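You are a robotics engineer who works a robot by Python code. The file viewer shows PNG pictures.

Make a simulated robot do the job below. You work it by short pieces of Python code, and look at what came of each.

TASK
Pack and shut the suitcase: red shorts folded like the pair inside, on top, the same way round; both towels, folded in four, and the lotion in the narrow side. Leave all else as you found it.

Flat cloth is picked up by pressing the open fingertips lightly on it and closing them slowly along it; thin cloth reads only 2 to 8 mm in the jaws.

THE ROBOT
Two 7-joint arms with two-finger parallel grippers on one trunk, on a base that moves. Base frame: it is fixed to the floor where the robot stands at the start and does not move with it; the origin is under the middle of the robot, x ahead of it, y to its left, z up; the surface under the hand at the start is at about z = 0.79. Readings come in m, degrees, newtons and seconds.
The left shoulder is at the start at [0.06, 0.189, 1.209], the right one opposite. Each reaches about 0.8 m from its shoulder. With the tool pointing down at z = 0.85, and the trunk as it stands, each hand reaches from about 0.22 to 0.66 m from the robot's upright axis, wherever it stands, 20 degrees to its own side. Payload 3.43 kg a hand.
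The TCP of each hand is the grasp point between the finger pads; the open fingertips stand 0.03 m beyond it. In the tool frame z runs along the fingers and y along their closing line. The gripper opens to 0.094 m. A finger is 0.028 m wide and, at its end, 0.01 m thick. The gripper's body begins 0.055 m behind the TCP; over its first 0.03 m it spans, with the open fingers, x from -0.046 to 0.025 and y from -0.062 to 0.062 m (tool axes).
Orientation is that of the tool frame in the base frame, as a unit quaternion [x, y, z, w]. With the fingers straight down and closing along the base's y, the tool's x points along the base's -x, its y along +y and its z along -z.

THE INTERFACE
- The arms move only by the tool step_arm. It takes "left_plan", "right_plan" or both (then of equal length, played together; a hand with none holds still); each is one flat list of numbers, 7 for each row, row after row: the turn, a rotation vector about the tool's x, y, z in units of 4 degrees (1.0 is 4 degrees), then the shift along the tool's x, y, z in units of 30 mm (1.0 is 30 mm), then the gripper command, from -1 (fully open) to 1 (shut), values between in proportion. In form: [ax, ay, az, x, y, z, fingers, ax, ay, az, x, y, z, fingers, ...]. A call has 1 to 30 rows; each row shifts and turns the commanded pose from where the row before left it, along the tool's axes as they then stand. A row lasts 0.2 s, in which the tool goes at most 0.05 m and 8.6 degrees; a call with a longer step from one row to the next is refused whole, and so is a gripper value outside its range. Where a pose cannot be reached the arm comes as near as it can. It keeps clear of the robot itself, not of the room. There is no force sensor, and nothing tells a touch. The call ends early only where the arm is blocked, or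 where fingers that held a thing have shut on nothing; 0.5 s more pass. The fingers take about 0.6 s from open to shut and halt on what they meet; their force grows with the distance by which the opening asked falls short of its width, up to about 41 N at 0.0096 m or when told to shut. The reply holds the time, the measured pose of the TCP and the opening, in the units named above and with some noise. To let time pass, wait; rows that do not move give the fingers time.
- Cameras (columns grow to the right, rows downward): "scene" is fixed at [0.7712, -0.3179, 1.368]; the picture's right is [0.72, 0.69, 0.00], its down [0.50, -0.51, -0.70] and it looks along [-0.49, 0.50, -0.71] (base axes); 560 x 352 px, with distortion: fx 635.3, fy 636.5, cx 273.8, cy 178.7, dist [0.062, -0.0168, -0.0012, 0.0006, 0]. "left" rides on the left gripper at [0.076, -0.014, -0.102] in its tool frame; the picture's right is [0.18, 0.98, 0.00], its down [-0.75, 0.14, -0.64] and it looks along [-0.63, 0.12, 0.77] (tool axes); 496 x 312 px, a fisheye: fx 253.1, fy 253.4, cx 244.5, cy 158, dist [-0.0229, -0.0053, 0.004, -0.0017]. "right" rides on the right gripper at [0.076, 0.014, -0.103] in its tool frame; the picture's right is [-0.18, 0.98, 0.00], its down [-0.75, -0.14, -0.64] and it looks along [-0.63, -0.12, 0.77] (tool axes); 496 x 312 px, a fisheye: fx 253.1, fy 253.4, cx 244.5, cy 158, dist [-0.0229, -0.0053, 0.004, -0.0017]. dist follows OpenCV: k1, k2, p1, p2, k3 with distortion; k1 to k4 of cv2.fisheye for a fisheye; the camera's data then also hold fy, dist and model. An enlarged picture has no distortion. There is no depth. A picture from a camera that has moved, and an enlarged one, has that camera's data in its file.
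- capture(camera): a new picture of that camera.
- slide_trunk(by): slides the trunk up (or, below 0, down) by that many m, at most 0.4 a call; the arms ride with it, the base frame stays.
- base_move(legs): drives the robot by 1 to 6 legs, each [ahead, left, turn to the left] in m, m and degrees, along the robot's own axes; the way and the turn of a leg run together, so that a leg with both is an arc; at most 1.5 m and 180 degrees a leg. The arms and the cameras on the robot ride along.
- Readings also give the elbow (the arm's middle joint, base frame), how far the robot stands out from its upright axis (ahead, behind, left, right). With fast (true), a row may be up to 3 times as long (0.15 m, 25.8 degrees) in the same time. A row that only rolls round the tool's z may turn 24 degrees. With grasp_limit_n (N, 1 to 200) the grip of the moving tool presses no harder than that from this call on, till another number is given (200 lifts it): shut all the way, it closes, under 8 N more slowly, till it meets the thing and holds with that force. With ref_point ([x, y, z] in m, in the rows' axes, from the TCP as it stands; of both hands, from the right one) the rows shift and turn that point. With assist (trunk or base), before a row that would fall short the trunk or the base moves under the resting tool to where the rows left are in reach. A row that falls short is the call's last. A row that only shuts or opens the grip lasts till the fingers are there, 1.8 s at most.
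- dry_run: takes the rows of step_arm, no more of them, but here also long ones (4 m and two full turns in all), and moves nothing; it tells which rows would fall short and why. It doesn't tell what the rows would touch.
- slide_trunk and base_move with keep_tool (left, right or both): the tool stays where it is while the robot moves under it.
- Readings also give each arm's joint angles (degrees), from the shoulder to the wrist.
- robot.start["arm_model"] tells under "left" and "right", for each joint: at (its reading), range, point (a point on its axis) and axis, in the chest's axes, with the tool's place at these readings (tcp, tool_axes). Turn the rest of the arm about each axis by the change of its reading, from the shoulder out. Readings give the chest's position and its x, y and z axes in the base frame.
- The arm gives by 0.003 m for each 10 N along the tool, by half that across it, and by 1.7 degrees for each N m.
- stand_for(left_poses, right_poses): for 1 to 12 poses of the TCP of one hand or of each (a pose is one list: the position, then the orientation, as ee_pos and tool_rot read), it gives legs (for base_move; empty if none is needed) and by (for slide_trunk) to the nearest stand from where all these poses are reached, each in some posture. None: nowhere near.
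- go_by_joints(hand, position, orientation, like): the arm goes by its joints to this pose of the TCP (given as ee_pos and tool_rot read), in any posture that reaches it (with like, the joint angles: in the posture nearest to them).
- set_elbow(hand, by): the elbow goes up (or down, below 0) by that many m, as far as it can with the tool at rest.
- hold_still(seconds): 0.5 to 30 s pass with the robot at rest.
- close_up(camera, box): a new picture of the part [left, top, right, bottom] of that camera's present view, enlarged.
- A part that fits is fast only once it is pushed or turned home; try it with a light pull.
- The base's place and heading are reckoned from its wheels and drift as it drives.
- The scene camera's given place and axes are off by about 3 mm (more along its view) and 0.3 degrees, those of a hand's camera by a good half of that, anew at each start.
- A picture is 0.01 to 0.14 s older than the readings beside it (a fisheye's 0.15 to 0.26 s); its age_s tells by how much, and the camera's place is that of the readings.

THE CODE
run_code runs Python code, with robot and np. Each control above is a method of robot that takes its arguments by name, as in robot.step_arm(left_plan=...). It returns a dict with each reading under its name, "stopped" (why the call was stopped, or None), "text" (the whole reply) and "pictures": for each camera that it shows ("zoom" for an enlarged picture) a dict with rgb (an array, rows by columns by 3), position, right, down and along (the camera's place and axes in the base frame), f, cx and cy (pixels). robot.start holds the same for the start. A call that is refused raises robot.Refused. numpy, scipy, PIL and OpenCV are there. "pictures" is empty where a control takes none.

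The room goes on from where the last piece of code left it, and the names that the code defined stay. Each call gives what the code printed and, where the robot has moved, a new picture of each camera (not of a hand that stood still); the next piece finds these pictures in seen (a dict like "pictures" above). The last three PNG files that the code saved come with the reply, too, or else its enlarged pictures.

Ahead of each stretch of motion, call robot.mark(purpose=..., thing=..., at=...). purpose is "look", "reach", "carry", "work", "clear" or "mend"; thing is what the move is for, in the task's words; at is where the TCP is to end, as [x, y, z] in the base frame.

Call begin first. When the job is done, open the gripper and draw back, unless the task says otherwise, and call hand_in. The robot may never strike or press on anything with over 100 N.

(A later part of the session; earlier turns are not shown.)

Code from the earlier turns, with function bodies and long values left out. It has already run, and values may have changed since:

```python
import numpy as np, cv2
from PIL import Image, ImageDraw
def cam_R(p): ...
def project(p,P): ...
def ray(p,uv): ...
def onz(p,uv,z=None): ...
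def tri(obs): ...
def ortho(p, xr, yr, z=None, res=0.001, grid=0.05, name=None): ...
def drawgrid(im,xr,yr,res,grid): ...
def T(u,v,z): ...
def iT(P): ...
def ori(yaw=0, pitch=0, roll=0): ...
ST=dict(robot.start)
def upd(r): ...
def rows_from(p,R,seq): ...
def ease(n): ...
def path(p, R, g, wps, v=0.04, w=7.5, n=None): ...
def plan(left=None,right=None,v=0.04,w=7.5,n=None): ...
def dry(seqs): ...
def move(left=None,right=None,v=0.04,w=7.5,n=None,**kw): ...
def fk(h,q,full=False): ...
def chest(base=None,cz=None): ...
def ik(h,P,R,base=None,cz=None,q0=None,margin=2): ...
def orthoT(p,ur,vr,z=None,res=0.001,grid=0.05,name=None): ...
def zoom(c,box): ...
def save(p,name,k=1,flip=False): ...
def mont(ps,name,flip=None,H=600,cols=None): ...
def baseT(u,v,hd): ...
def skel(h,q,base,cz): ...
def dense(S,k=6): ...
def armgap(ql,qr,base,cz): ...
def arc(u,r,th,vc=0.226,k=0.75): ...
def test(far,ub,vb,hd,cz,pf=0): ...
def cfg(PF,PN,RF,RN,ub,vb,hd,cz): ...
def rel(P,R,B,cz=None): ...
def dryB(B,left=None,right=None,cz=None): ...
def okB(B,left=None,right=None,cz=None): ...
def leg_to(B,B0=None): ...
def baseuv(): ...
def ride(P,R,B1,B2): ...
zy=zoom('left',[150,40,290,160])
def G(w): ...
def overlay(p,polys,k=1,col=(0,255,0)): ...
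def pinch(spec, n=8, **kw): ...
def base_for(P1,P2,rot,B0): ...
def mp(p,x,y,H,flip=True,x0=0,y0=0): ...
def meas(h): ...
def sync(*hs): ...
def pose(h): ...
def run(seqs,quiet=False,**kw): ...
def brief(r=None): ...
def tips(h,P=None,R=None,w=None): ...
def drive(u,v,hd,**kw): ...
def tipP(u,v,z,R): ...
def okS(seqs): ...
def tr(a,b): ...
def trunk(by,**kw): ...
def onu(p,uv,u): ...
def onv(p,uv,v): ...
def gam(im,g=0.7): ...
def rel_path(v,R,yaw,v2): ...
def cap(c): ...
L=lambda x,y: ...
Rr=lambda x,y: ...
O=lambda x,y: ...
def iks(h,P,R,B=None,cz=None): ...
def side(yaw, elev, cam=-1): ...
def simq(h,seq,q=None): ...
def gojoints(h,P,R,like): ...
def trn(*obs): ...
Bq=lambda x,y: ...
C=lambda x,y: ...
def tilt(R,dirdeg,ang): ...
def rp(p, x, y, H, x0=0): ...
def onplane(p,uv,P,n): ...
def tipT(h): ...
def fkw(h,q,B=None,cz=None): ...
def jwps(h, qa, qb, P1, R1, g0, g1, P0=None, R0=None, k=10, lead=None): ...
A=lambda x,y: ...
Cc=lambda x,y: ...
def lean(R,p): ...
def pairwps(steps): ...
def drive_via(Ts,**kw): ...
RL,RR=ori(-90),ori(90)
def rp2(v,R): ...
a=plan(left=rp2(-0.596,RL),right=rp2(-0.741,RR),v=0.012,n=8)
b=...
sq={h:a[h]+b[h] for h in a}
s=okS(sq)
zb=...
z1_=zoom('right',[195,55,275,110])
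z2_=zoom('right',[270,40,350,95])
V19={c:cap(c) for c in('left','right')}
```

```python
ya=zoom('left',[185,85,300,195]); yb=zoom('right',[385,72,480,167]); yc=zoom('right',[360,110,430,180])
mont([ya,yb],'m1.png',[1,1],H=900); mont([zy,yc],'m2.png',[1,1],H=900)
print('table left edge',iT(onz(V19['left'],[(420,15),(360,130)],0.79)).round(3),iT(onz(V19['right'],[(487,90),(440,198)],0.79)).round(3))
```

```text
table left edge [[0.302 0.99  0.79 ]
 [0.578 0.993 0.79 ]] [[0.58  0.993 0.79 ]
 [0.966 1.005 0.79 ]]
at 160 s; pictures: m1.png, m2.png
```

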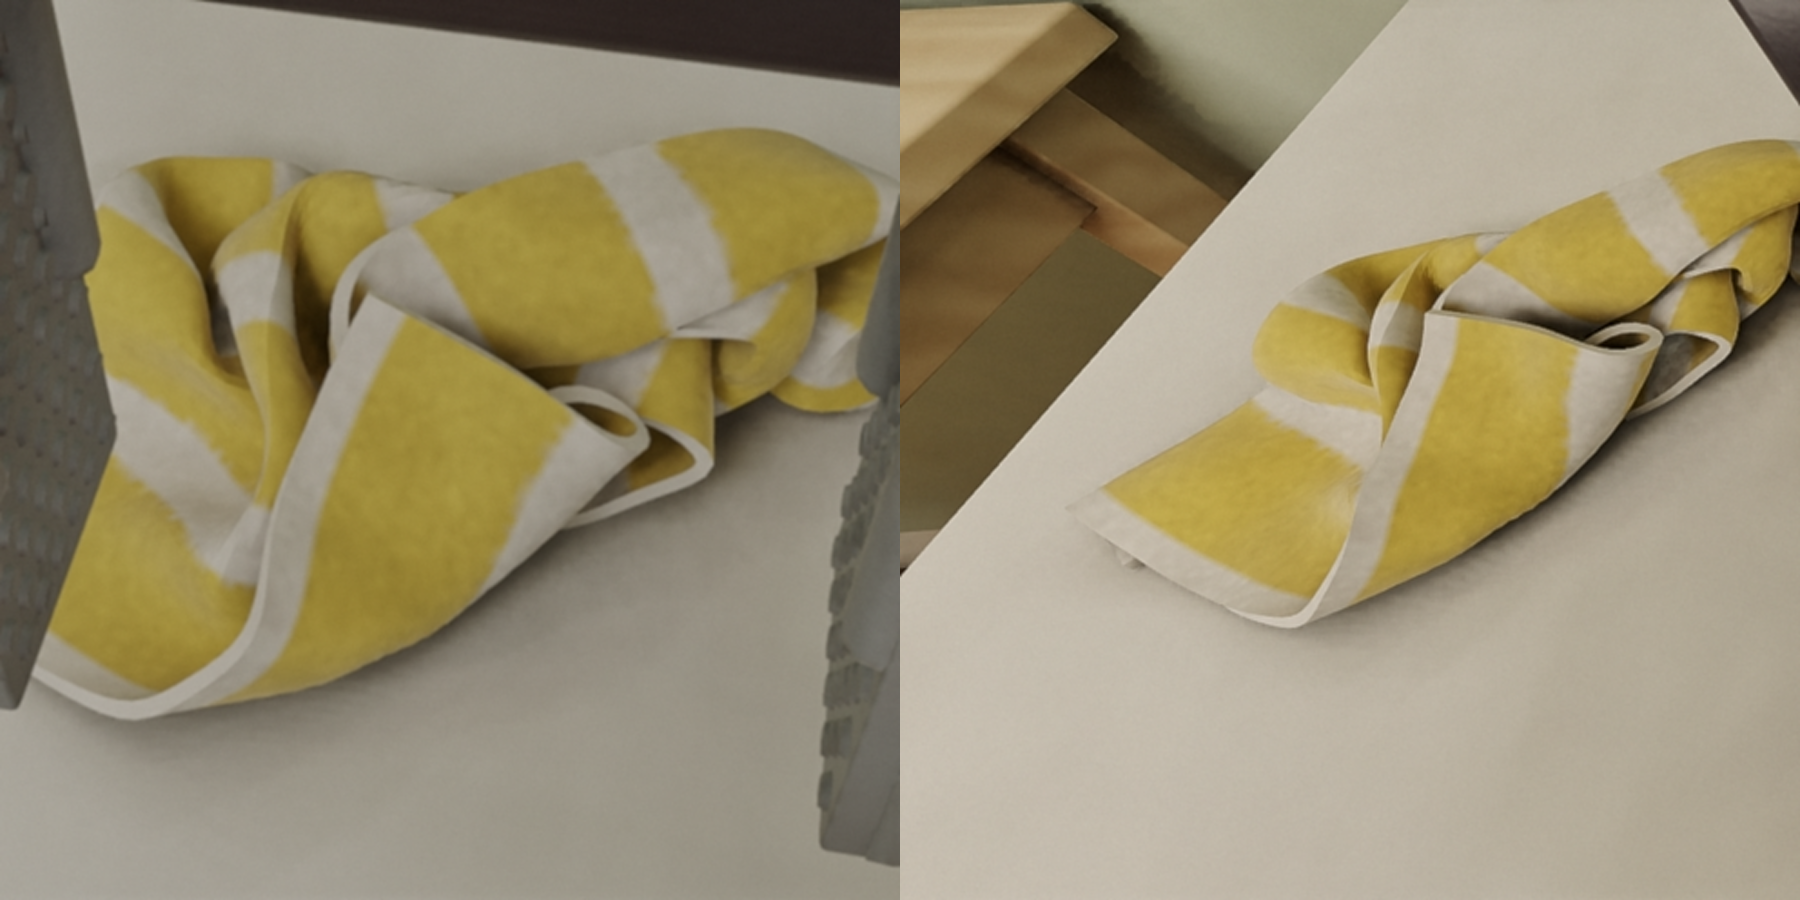

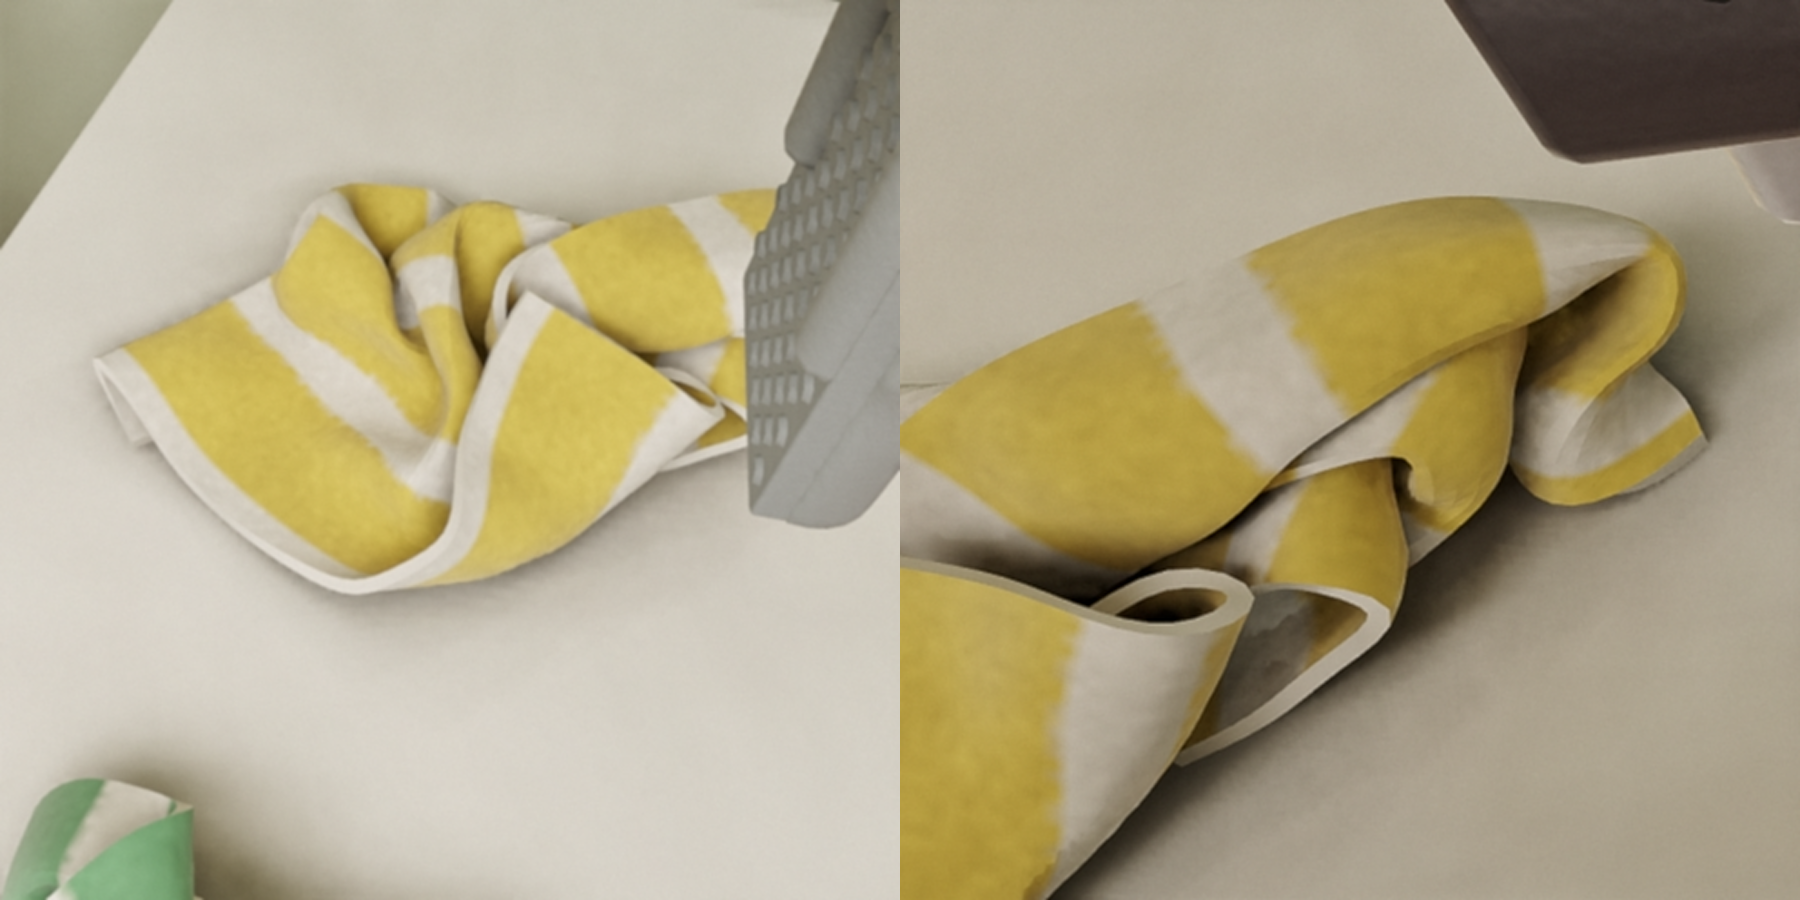

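```python
A=lambda x,y:(ya,mp(ya,x,y,900)); Bq=lambda x,y:(yb,mp(yb,x,y,900,x0=900)); Z=lambda x,y:(zy,mp(zy,x,y,900))
print('Y2',trn(A(369,293),Bq(1428,313)))
print('hem/yellow at long edge',trn(A(408,315),Bq(1458,318)))
print('stripe1 start at long edge',trn(A(571,407),Bq(1580,349)))
print('loop',trn(A(648,435),Bq(1662,338)))
print('hem bottom',trn(A(135,718),Bq(1297,628)))
print('roll stripe',trn(A(413,226),Bq(1481,262)))
print('Y1 fold',iT(onz(*Bq(1067,510),0.805)),iT(onz(*Bq(1130,568),0.793)))
def epi(p,uv,q,poly):
    # intersect the ray of uv in p with the curve poly seen in q
    best=None
    for a,b in zip(poly[:-1],poly[1:]):
        for t in np.linspace(0,1,21):
            X,e=tri([(p,uv),(q,np.array(a)*(1-t)+np.array(b)*t)])
            if best is None or e[0]<best[1]: best=(X,e[0])
    return iT(best[0]).round(4),best[1]
hemB=[Bq(*xy)[1] for xy in((1428,313),(1420,345),(1395,410),(1370,470),(1345,540),(1320,595),(1297,625))]
for xy in((345,345),(310,410),(275,500),(258,590)): print(xy,epi(*A(*xy),yb,hemB))
```

```text
Y2 (array([0.6672, 0.7821, 0.8588]), [0.0008, 0.0008])
hem/yellow at long edge (array([0.6656, 0.7718, 0.8565]), [0.0006, 0.0006])
stripe1 start at long edge (array([0.6569, 0.729 , 0.8458]), [0.0019, 0.0019])
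loop (array([0.6682, 0.7112, 0.8302]), [0.0002, 0.0002])
hem bottom (array([0.5672, 0.8065, 0.8114]), [0.0015, 0.0015])
roll stripe (array([0.6948, 0.7799, 0.8543]), [0.0008, 0.0008])
Y1 fold [0.62032425 0.93042187 0.805     ] [0.60027896 0.90392191 0.793     ]
(345, 345) (array([0.6568, 0.7847, 0.8514]), 0.0002)
(310, 410) (array([0.6417, 0.7886, 0.8434]), 0.0002)
(275, 500) (array([0.6185, 0.7893, 0.8374]), 0.0003)
(258, 590) (array([0.5956, 0.785 , 0.8358]), 0.0002)
at 160 s; pictures: none, as the robot has not moved
```

```python
B0=ST['robot x, y, heading']
RY=ori(84,12)
print(iT(RY.apply([0,0,1])))
for cz in (1.25,1.22): print(cz,okB(B0,left=[(T(0.46,0.90,1.0),ori(-20))],right=[(tipP(0.653,0.769,0.90,RY),RY),(tipP(0.653,0.769,0.825,RY),RY)],cz=cz))
```

```text
[ 0.02173269  0.20677273 -0.9781476 ]
Traceback (most recent call last):
  File "code98", line 5, in <module>
    for cz in (1.25,1.22): print(cz,okB(B0,left=[(T(0.46,0.90,1.0),ori(-20))],right=[(tipP(0.653,0.769,0.90,RY),RY),(tipP(0.653,0.769,0.825,RY),RY)],cz=cz))
                                    ~~~^^^^^^^^^^^^^^^^^^^^^^^^^^^^^^^^^^^^^^^^^^^^^^^^^^^^^^^^^^^^^^^^^^^^^^^^^^^^^^^^^^^^^^^^^^^^^^^^^^^^^^^^^^^^^^^^^^^^
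  File "code15", line 7, in okB
    t=robot.dry_run(**kw)['text']
      ~~~~~~~~~~~~~^^^^^^
Refused: give rows for one hand, or as many for the one as for the other
at 160 s; pictures: none, as the robot has not moved
```

```python
s=okB(B0,left=[(T(0.47,0.90,1.0),ori(-20))]*2,right=[(tipP(0.653,0.769,0.90,RY),RY),(tipP(0.653,0.769,0.815,RY),RY)],cz=1.25); print(s)
if s=='OK':
    robot.mark(purpose='reach',thing='yellow towel, the free corner',at=list(map(float,tipP(0.653,0.769,0.836,RY))))
    trunk(-0.067)
    sq=plan(left=[(T(0.47,0.88,1.02),ori(-5),None),(T(0.47,0.92,1.0),ori(-10),G(0.045))],right=[(T(0.60,0.62,1.0),ori(55,6),G(0.045)),(tipP(0.653,0.769,0.895,RY),RY,G(0.04))],w=8); s=okS(sq); print(s,len(sq['left']))
    if s=='OK':
        run(sq); brief()
        yd=zoom('right',[165,10,325,170]); V20={c:cap(c) for c in('left','right')}
        ye=zoom('left',[130,40,290,190])
        mont([overlay(yd,tips('right',tipP(0.653,0.769,0.836,RY),RY,0.04),1.5,(0,255,255)),ye],'m1.png',[1,1],H=800)
```

```text
OK
trunk 1.2506 stopped None
OK 12
left err mm [ 0.4 -1.1 -0.1] deg 0.26 uvz [0.4704 0.9189 0.9999] open 0.0449
right err mm [ 0.1  0.5 -1.7] deg 0.2 uvz [0.6525 0.7633 0.9226] open 0.04
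left uvz [0.4704 0.9189 0.9999] open 0.0449 J [31.0, 20.7, 32.3, 117.3, -1.5, 9.6, -42.4]
right uvz [0.6525 0.7633 0.9226] open 0.04 J [-37.8, 65.7, 19.6, 50.7, 13.7, 35.9, -53.8]
t 165.1 base [0.1798, 0.5655, np.float64(2.85)] chest z 1.2504 stopped None
at 165 s; pictures: scene, right, left, m1.png
```

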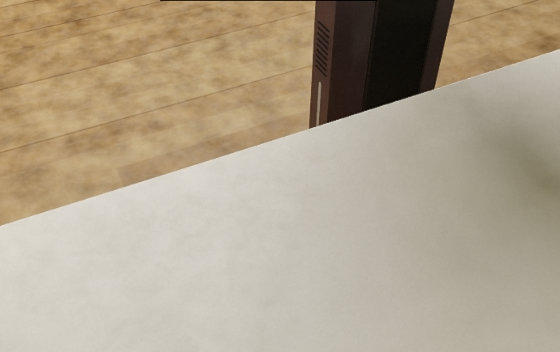

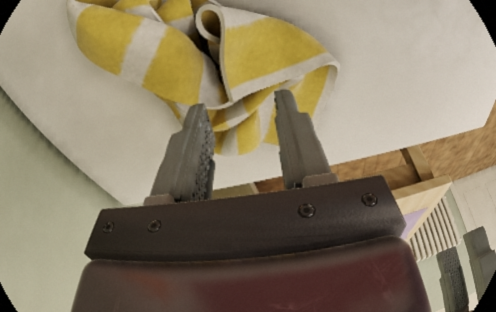

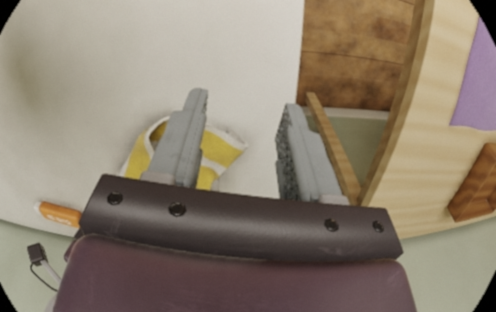

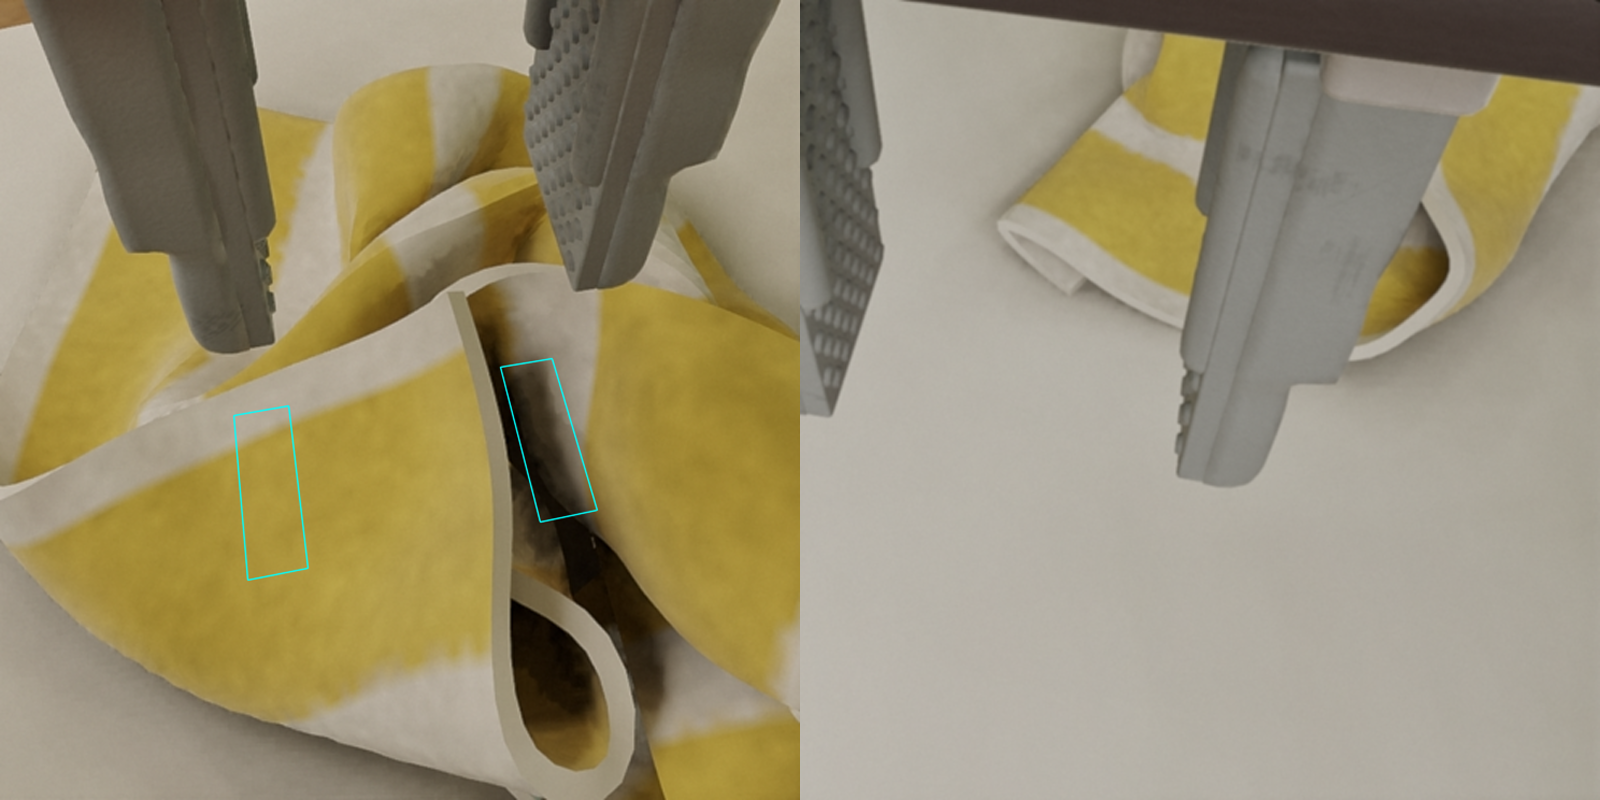

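```python
D=lambda x,y:(yd,mp(yd,x,y,800))
Y2,_=trn(D(448,293),Bq(1428,314),A(369,293)); print(Y2,_)
print('stripe',trn(D(490,656),Bq(1580,349),A(571,407)))
print('edge outer',iT(onz(*D(466,292),0.856)),iT(onz(*D(507,470),0.85)))
print('roll stripe',trn(D(601,290),Bq(1481,262),A(413,226)))
eB=[Bq(*xy)[1] for xy in((1428,313),(1420,345),(1395,410),(1370,470),(1345,540))]
for xy in((380,335),(280,375),(170,415)): print(epi(*D(*xy),yb,eB))
```

```text
[0.6655 0.7817 0.8606] [0.0015, 0.0018, 0.0009]
stripe (array([0.6548, 0.7287, 0.8479]), [0.0018, 0.0023, 0.0023])
edge outer [0.66940157 0.78618708 0.856     ] [0.66549283 0.75478255 0.85      ]
roll stripe (array([0.6936, 0.7794, 0.8553]), [0.0007, 0.0009, 0.0011])
(array([0.6533, 0.7888, 0.8463]), 0.0004)
(array([0.6341, 0.7916, 0.8385]), 0.0003)
(array([0.6125, 0.7956, 0.8295]), 0.0003)
at 165 s; pictures: none, as the robot has not moved
```

```python
r=move(right=[(tipP(0.654,0.767,0.86,RY),RY,None),(tipP(0.654,0.771,0.835,RY),RY,None)],v=0.014)
yd2=zoom('right',[175,30,315,170]); save(yd2,'m1.png',1.5,flip=True)
```

```text
right err mm [ 0.7  0.  -1. ] deg 0.23 uvz [0.654  0.7648 0.8633] open 0.04
at 167 s; pictures: scene, right, m1.png
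```

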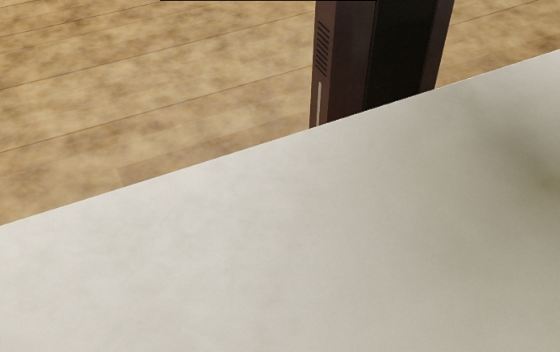

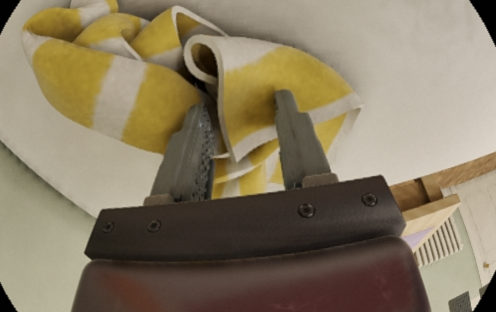

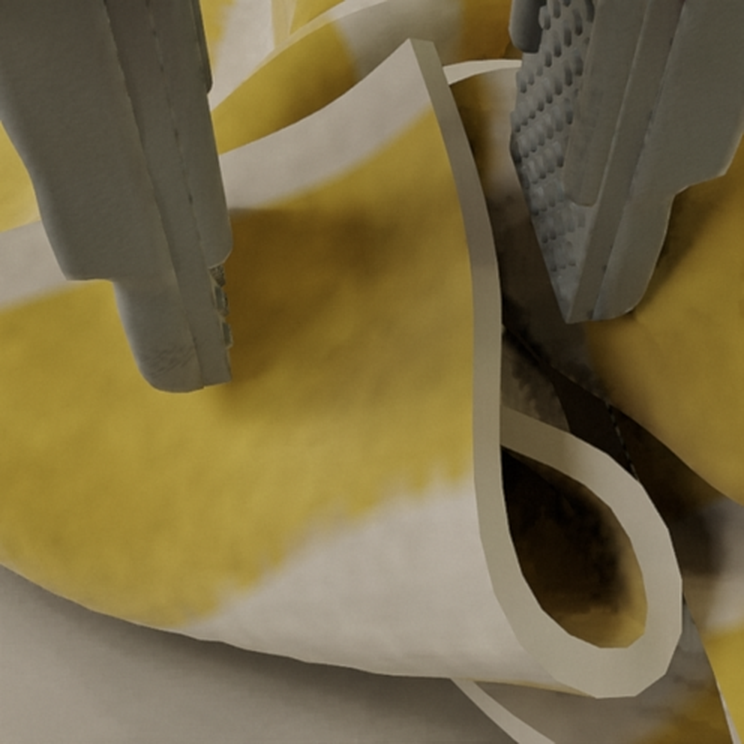

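```python
r=pinch({'right':T(-0.002,0,0)},n=7)
yd2=zoom('right',[175,30,315,170]); save(yd2,'m1.png',1.2,flip=True)
```

```text
right err mm [ 0.2  0.4 -1.9] deg 0.15 uvz [0.6516 0.7652 0.8624] open 0.0032
at 169 s; pictures: scene, right, m1.png
```

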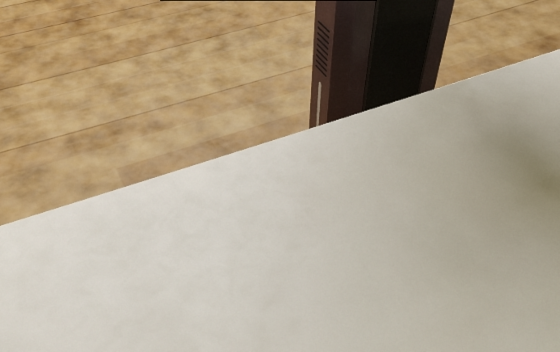

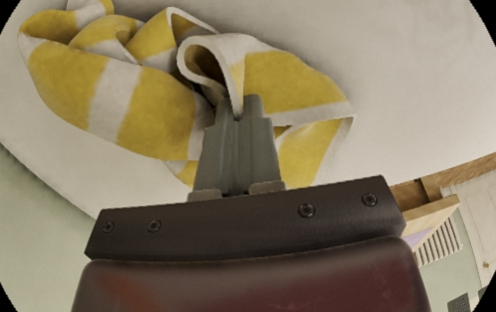

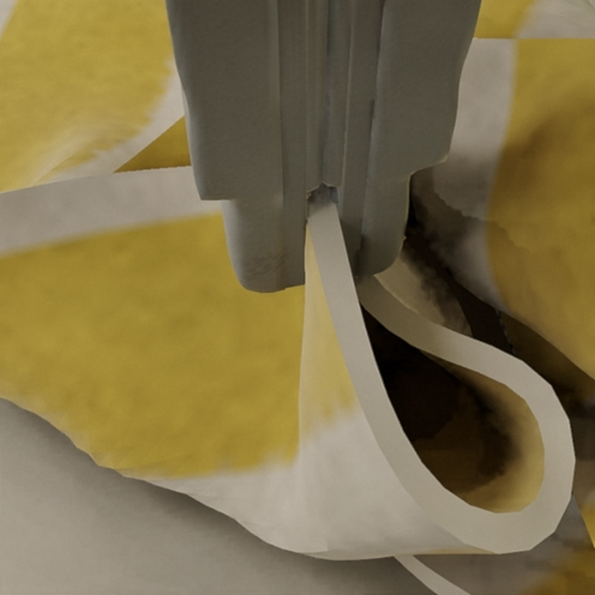

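```python
RR1=ori(28,8)
wr=[(tipP(0.635,0.75,0.885,ori(72,9)),ori(72,9),None),(tipP(0.585,0.66,0.90,ori(45,8)),ori(45,8),None),(tipP(0.555,0.57,0.885,RR1),RR1,None)]
sq=plan(right=wr,v=0.022); s=okS(sq); print(s,len(sq['right']))
if s=='OK':
    robot.mark(purpose='work',thing='yellow towel, draw the hem straight',at=list(map(float,wr[-1][0])))
    run(sq)
    V21={c:cap(c) for c in('left','right')}
    ye=zoom('left',[60,40,260,190]); yf=zoom('right',[260,40,460,200]); mont([ye,yf],'m1.png',[1,1],H=800)
```

```text
OK 13
right err mm [ 0.5  0.2 -1.5] deg 0.21 uvz [0.5518 0.5683 0.9132] open 0.003
at 173 s; pictures: scene, right, m1.png
```

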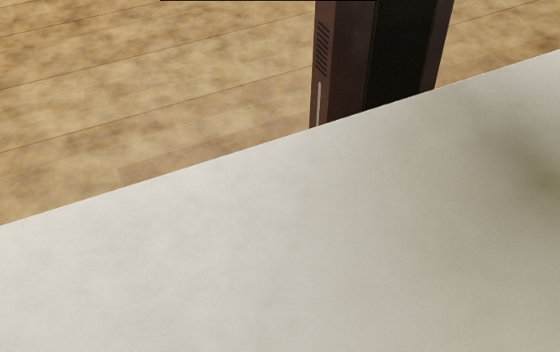

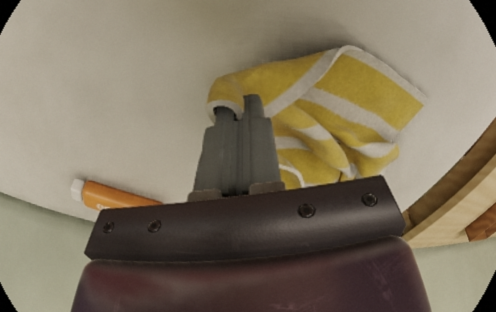

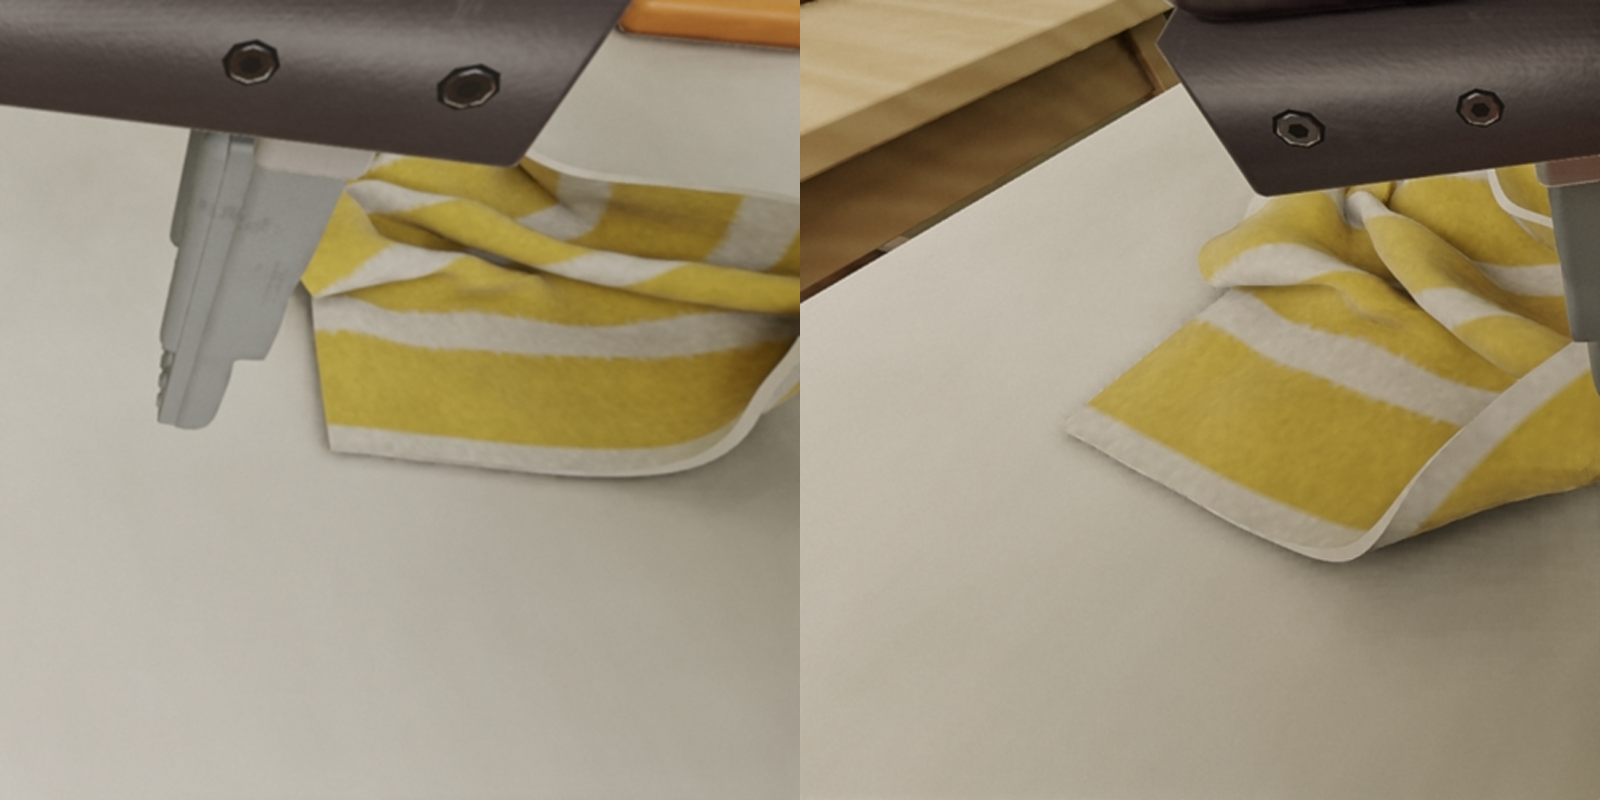

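```python
E_=lambda x,y:(ye,mp(ye,x,y,800)); F_=lambda x,y:(yf,mp(yf,x,y,800,x0=800))
print(trn(E_(331,450),F_(1066,431)))
Y1=iT(onz(*E_(331,450),0.794)); hm=iT(onz(*E_(520,466),0.794)); le=iT(onz(*E_(317,335),0.794)); print(Y1,hm,le)
ah=np.degrees(np.arctan2(*(hm-Y1)[1::-1])); al=np.degrees(np.arctan2(*(le-Y1)[1::-1])); ab=(ah+al)/2; print(ah,al,ab)
db=np.array([np.cos(np.radians(ab)),np.sin(np.radians(ab)),0])
RY1=tilt(ori(ab-90),ab+180,4)
c1=Y1+db*0.011
print([iT(t.mean(0)).round(4) for t in tips('left',tipP(c1[0],c1[1],0.79,RY1),RY1,0.044)])
wl=[(T(0.53,0.86,0.95),ori(-80),G(0.044)),(tipP(c1[0],c1[1],0.835,RY1),RY1,None)]
sq=plan(left=wl,w=8.3); s=okS(sq); print(s,len(sq['left']))
print(okS(plan(left=wl+[(tipP(c1[0],c1[1],0.783,RY1),RY1,None)],w=8.3)))
if s=='OK':
    robot.mark(purpose='reach',thing='yellow towel, second corner of the hem',at=list(map(float,tipP(c1[0],c1[1],0.79,RY1))))
    run(sq); brief()
    yg=zoom('left',[170,10,330,170]); save(overlay(yg,tips('left',tipP(c1[0],c1[1],0.792,RY1),RY1,0.044),1.5,(0,255,255)),'m1.png',flip=True)
```

```text
(array([0.5215, 0.7973, 0.7932]), [0.0009, 0.0009])
[0.52218005 0.79754911 0.794     ] [0.51596872 0.71845979 0.794     ] [0.57956799 0.79082166 0.794     ]
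-94.49054706461727 -6.6861340863942225 -50.58834057550575
[array([0.5121, 0.8099, 0.7881]), array([0.5463, 0.7682, 0.7919])]
OK 18
OK
left err mm [ 0.8 -0.4 -0.1] deg 0.12 uvz [0.5287 0.7903 0.8648] open 0.0449
left uvz [0.5287 0.7903 0.8648] open 0.0449 J [5.6, 19.5, 82.6, 66.6, 20.7, 9.6, -169.4]
right uvz [0.5514 0.5678 0.9136] open 0.003 J [-29.5, 29.0, 51.5, 89.2, -16.2, 2.3, 20.5]
t 177.3 base [0.1798, 0.5655, np.float64(2.85)] chest z 1.2462 stopped None
at 177 s; pictures: scene, left, m1.png
```

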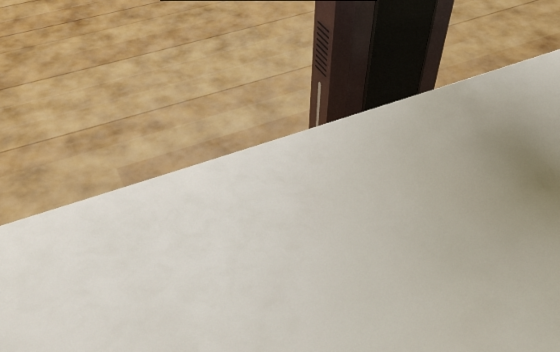

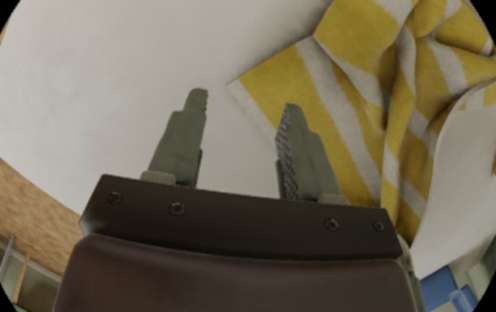

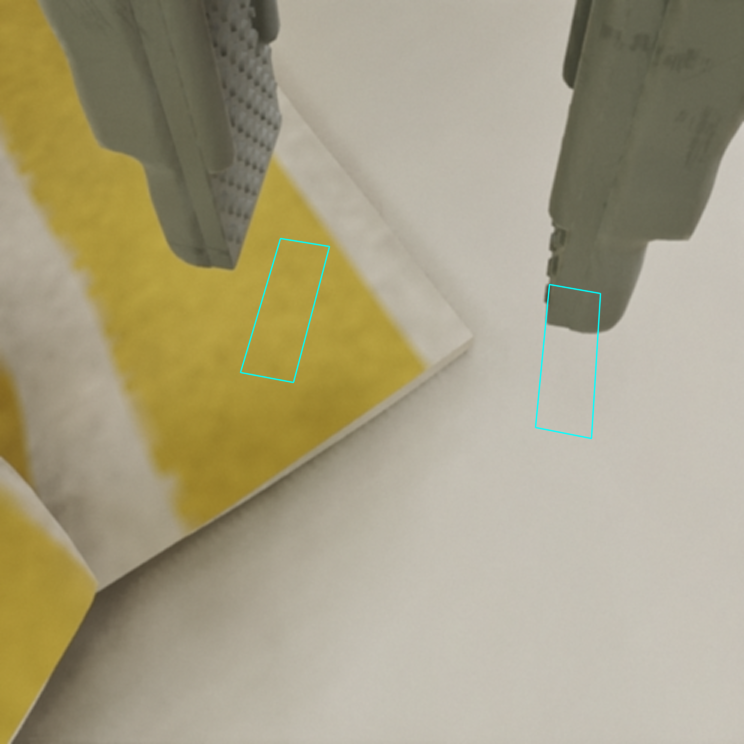

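```python
c1=c1+db*0.002
r=move(left=[(tipP(c1[0],c1[1],0.7875,RY1),RY1,None)],v=0.013)
dz=meas('left')[0][2]-pose('left')[0][2]; print(dz)
if not r['stopped'] and dz>0.0012:
    r=pinch({'left':T(*(db*0.012))+np.array([0,0,dz-0.003])},n=8)
yg=zoom('left',[190,40,310,160]); save(yg,'m1.png',1.2,flip=True); brief()
```

```text
left err mm [0.5 0.1 3. ] deg 0.2 uvz [0.5296 0.7892 0.8204] open 0.0449
0.0029730784922052944
left err mm [1.4 0.8 3.5] deg 0.24 uvz [0.5381 0.7806 0.8209] open 0.0031
left uvz [0.5381 0.7806 0.8209] open 0.0031 J [3.5, 31.1, 83.2, 55.3, 23.0, 8.7, -169.6]
right uvz [0.551  0.5681 0.9137] open 0.003 J [-29.5, 29.2, 51.2, 89.3, -16.1, 2.3, 20.3]
t 180.5 base [0.1798, 0.5655, np.float64(2.85)] chest z 1.2462 stopped None
at 181 s; pictures: scene, left, m1.png
```

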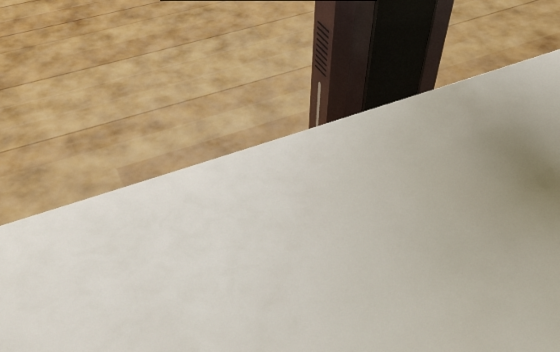

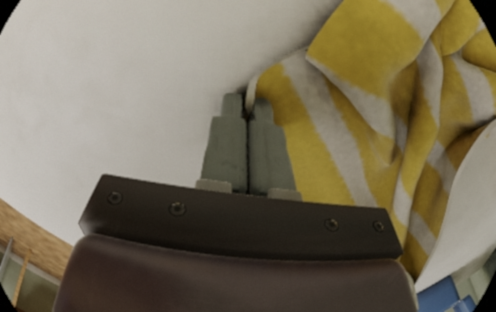

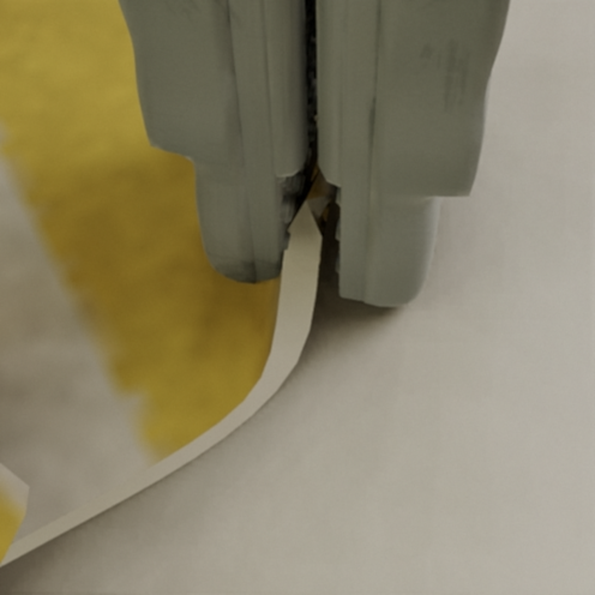

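```python
RL1=ori(-32,8)
wl=[(tipP(0.54,0.785,0.86,ori(-125)),ori(-125),None),(tipP(0.565,0.795,1.05,RL1),RL1,None)]
wr=[(tipP(0.555,0.565,0.90,RR1),RR1,None),(tipP(0.565,0.555,1.05,RR1),RR1,None)]
sq=plan(left=wl,right=wr,v=0.03,w=8); s=okS(sq); print(s,len(sq['left']))
if s=='OK':
    robot.mark(purpose='work',thing='yellow towel, lift by two corners and spread',at=list(map(float,tipP(0.565,0.795,1.31,RL1))))
    run(sq); brief()
```

```text
OK 16
left err mm [ 0.5 -0.2 -0.6] deg 0.14 uvz [0.5619 0.7971 1.0791] open 0.0029
right err mm [ 0.3  0.4 -1.4] deg 0.19 uvz [0.5616 0.5534 1.0783] open 0.003
left uvz [0.5619 0.7971 1.0791] open 0.0029 J [6.9, -6.2, 56.1, 96.0, 10.9, 28.4, -51.3]
right uvz [0.5616 0.5534 1.0783] open 0.003 J [-26.4, 9.3, 34.4, 106.9, -0.7, 21.2, 1.9]
t 184.7 base [0.1798, 0.5655, np.float64(2.85)] chest z 1.2537 stopped None
at 185 s; pictures: scene, right, left
```

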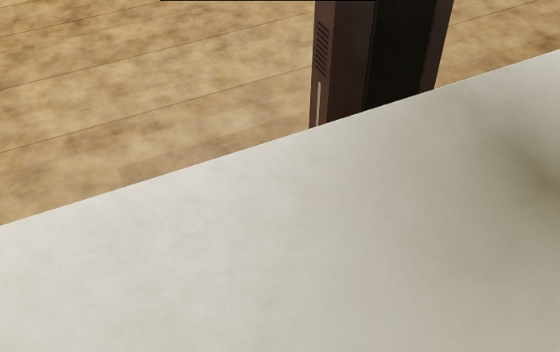

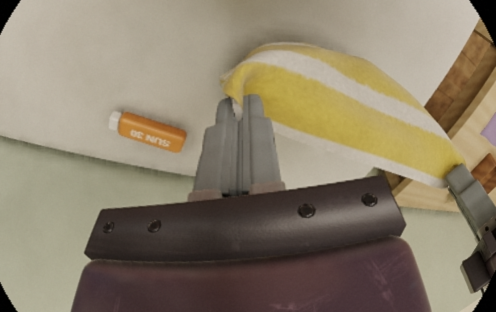

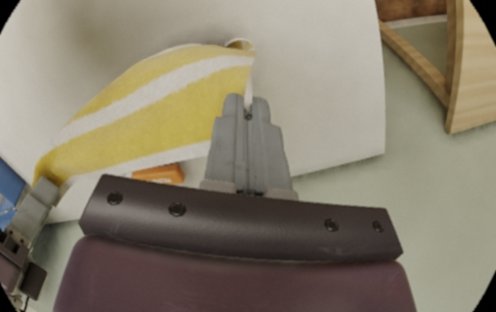

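```python
V22=dict(seen)
polyL=[(212,152),(180,159),(150,167),(120,172),(100,175),(70,180)]
Q=[epi(V22['right'],xy,V22['left'],polyL) for xy in((330,151),(360,162),(400,175),(425,182))]
for q in Q: print(q)
wl=[(tipP(0.575,0.797,1.17,ori(-32,14)),ori(-32,14),None)]; wr=[(tipP(0.575,0.555,1.17,ori(28,14)),ori(28,14),None)]
sq=plan(left=wl,right=wr,v=0.04); s=okS(sq); print(s,len(sq['left']))
if s=='OK':
    run(sq); trunk(0.15); brief()
```

```text
(array([0.5861, 0.6328, 1.0404]), 0.0)
(array([0.5859, 0.663 , 1.0449]), 0.0)
(array([0.5779, 0.7018, 1.0576]), 0.0)
(array([0.5665, 0.7199, 1.071 ]), 0.0)
OK 5
left err mm [-0.2 -0.4 -0.7] deg 0.26 uvz [0.5687 0.8005 1.1984] open 0.0029
right err mm [-1.2  0.4 -0.9] deg 0.33 uvz [0.5674 0.552  1.1982] open 0.003
trunk 1.403 stopped None
left uvz [0.5682 0.8    1.348 ] open 0.0029 J [10.0, -16.8, 45.0, 97.8, 13.8, 44.8, -54.2]
right uvz [0.5682 0.5519 1.3478] open 0.003 J [-25.6, -3.4, 24.7, 109.4, -0.2, 35.6, 0.6]
t 188.6 base [0.1798, 0.5655, np.float64(2.85)] chest z 1.403 stopped None
at 189 s; pictures: scene, right, left
```

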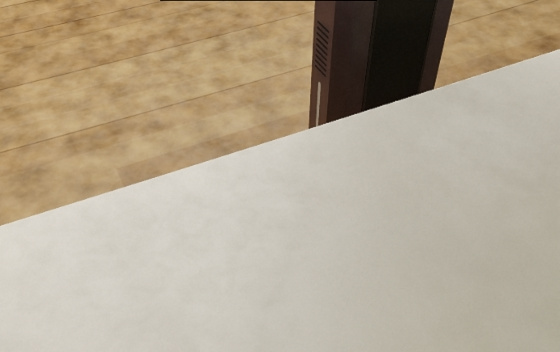

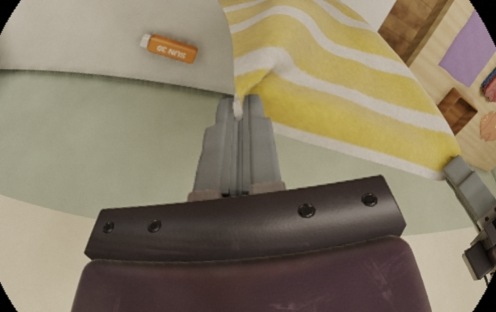

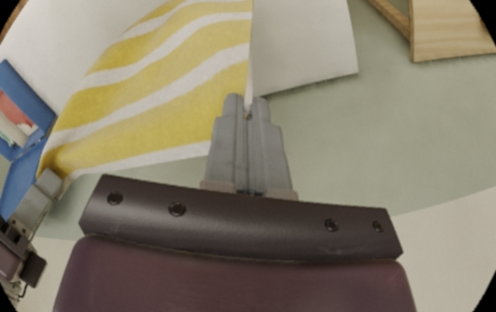

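```python
robot.mark(purpose='carry',thing='yellow towel, to the clear middle of the table',at=list(map(float,T(0.49,0.43,1.34))))
r=drive(0.085,0.215,0.5); brief(); print(tipT('left'),tipT('right'))
sc=cap('scene'); zc=zoom('scene',[280,60,559,260]); save(zc,'m1.png',2)
```

```text
leg [-0.105 -0.348 -2.347] now [0.0896, 0.2152, np.float64(1.15)] dt 3.0 stopped None
left uvz [0.4837 0.4343 1.3487] open 0.0029 J [10.0, -16.7, 44.9, 97.7, 13.7, 44.9, -54.1]
right uvz [0.475  0.186  1.3482] open 0.003 J [-25.6, -3.4, 24.6, 109.4, -0.2, 35.6, 0.6]
t 191.6 base [0.0896, 0.2152, np.float64(1.15)] chest z 1.4029 stopped None
[0.48968023 0.43034394 1.31956165] [0.48140461 0.18920034 1.31906555]
at 192 s; pictures: scene, right, left, m1.png
```

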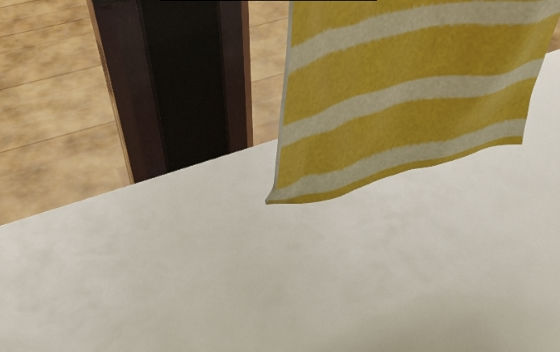

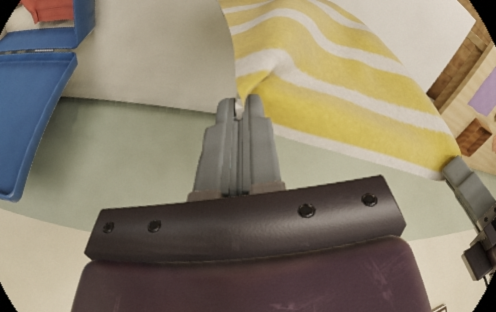

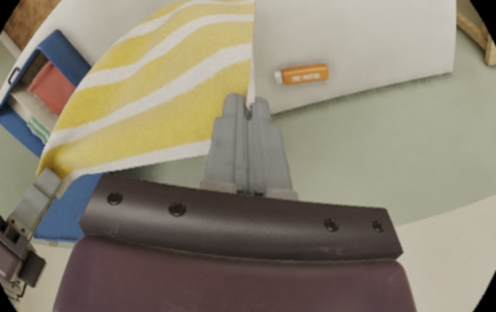

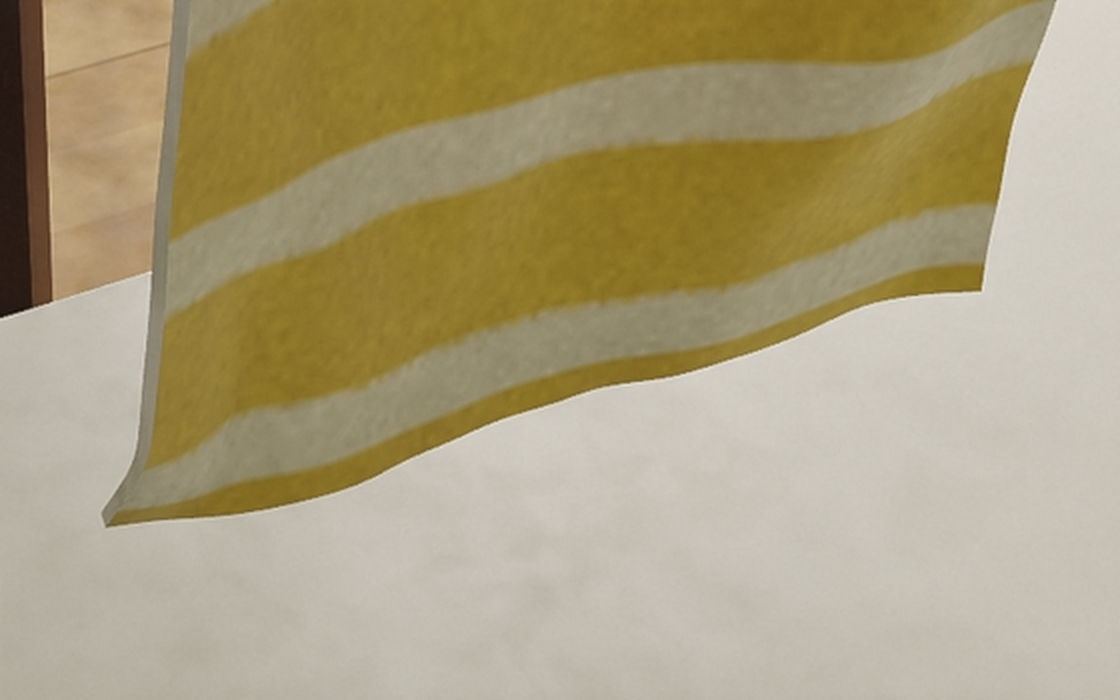

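```python
for u in (0.46,0.475,0.49): print(u,onu(sc,[(266,204),(330,199),(420,167),(522,143),(283,122),(288,47)],u).round(3).tolist())
vL,vR=0.432,0.188
def two(UZP,vL,vR,yl=-32,yr=28):
    wl=[(tipP(u,vL,z,lean(ori(yl),p)),lean(ori(yl),p),None) for u,z,p in UZP]; wr=[(tipP(u,vR,z,lean(ori(yr),p)),lean(ori(yr),p),None) for u,z,p in UZP]
    return wl,wr
B0=ST['robot x, y, heading']
UZP=[(0.68,1.235,24),(0.70,1.21,25),(0.63,1.19,22),(0.49,1.09,12),(0.36,0.985,4),(0.44,0.95,6),(0.58,0.82,10)]
wl,wr=two(UZP,vL,vR)
for cz in (1.33,1.31): print(cz,okB(B0,left=[w[:2] for w in wl],right=[w[:2] for w in wr],cz=cz))
```

```text
0.46 [[0.46, 0.145, 0.916], [0.46, 0.216, 0.89], [0.46, 0.326, 0.89], [0.46, 0.469, 0.868], [0.46, 0.161, 1.012], [0.46, 0.165, 1.087]]
0.475 [[0.475, 0.138, 0.934], [0.475, 0.207, 0.909], [0.475, 0.312, 0.909], [0.475, 0.449, 0.888], [0.475, 0.154, 1.027], [0.475, 0.157, 1.098]]
0.49 [[0.49, 0.131, 0.952], [0.49, 0.197, 0.928], [0.49, 0.298, 0.928], [0.49, 0.43, 0.908], [0.49, 0.147, 1.041], [0.49, 0.15, 1.109]]
1.33 OK
1.31 r:5 the arm would meet the robot's bod 0.005
at 196 s; pictures: scene
```

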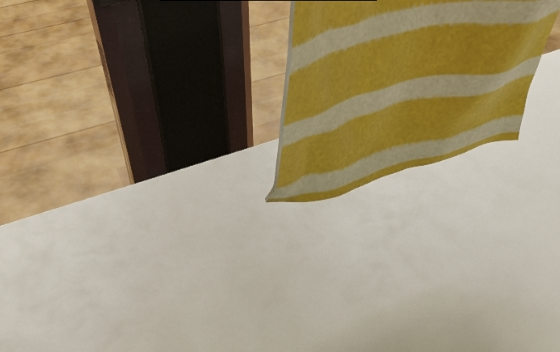

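```python
robot.mark(purpose='work',thing='yellow towel, lay down and fold in half',at=list(map(float,T(0.62,0.43,0.85))))
trunk(-0.07)
UZP=[(0.655,1.238,23),(0.68,1.212,24),(0.665,1.197,23),(0.595,1.183,20),(0.48,1.095,12),(0.365,0.985,4)]
wl,wr=two(UZP,vL,vR)
sq=plan(left=wl,right=wr,v=0.025); s=okS(sq); print(s,len(sq['left']))
if s=='OK':
    run(sq); brief()
    V23={c:cap(c) for c in('scene','left','right')}
    zc=zoom('scene',[220,100,559,351])
    a=orthoT([V23['scene'],zc],(0.3,0.72),(0.08,0.55),z=0.794,res=0.0006)
    b=orthoT([V23['right']],(0.3,0.72),(0.08,0.55),z=0.794,res=0.0006)
    Image.fromarray(np.hstack([a,b])).save('o1.png')
```

```text
trunk 1.3333 stopped None
OK 25
left err mm [ 0.9  0.9 -1.4] deg 0.34 uvz [0.3638 0.4329 1.0135] open 0.0029
right err mm [ 0.5  0.  -0.9] deg 0.28 uvz [0.3634 0.188  1.014 ] open 0.0031
left uvz [0.3638 0.4329 1.0135] open 0.0029 J [6.7, -7.4, 88.5, 93.4, 17.0, 1.6, -56.4]
right uvz [0.3634 0.188  1.014 ] open 0.0031 J [-38.8, 7.7, 73.8, 91.5, -34.6, 4.8, 46.5]
t 202.9 base [0.0896, 0.2153, np.float64(1.15)] chest z 1.3362 stopped None
at 203 s; pictures: scene, right, left, o1.png
```

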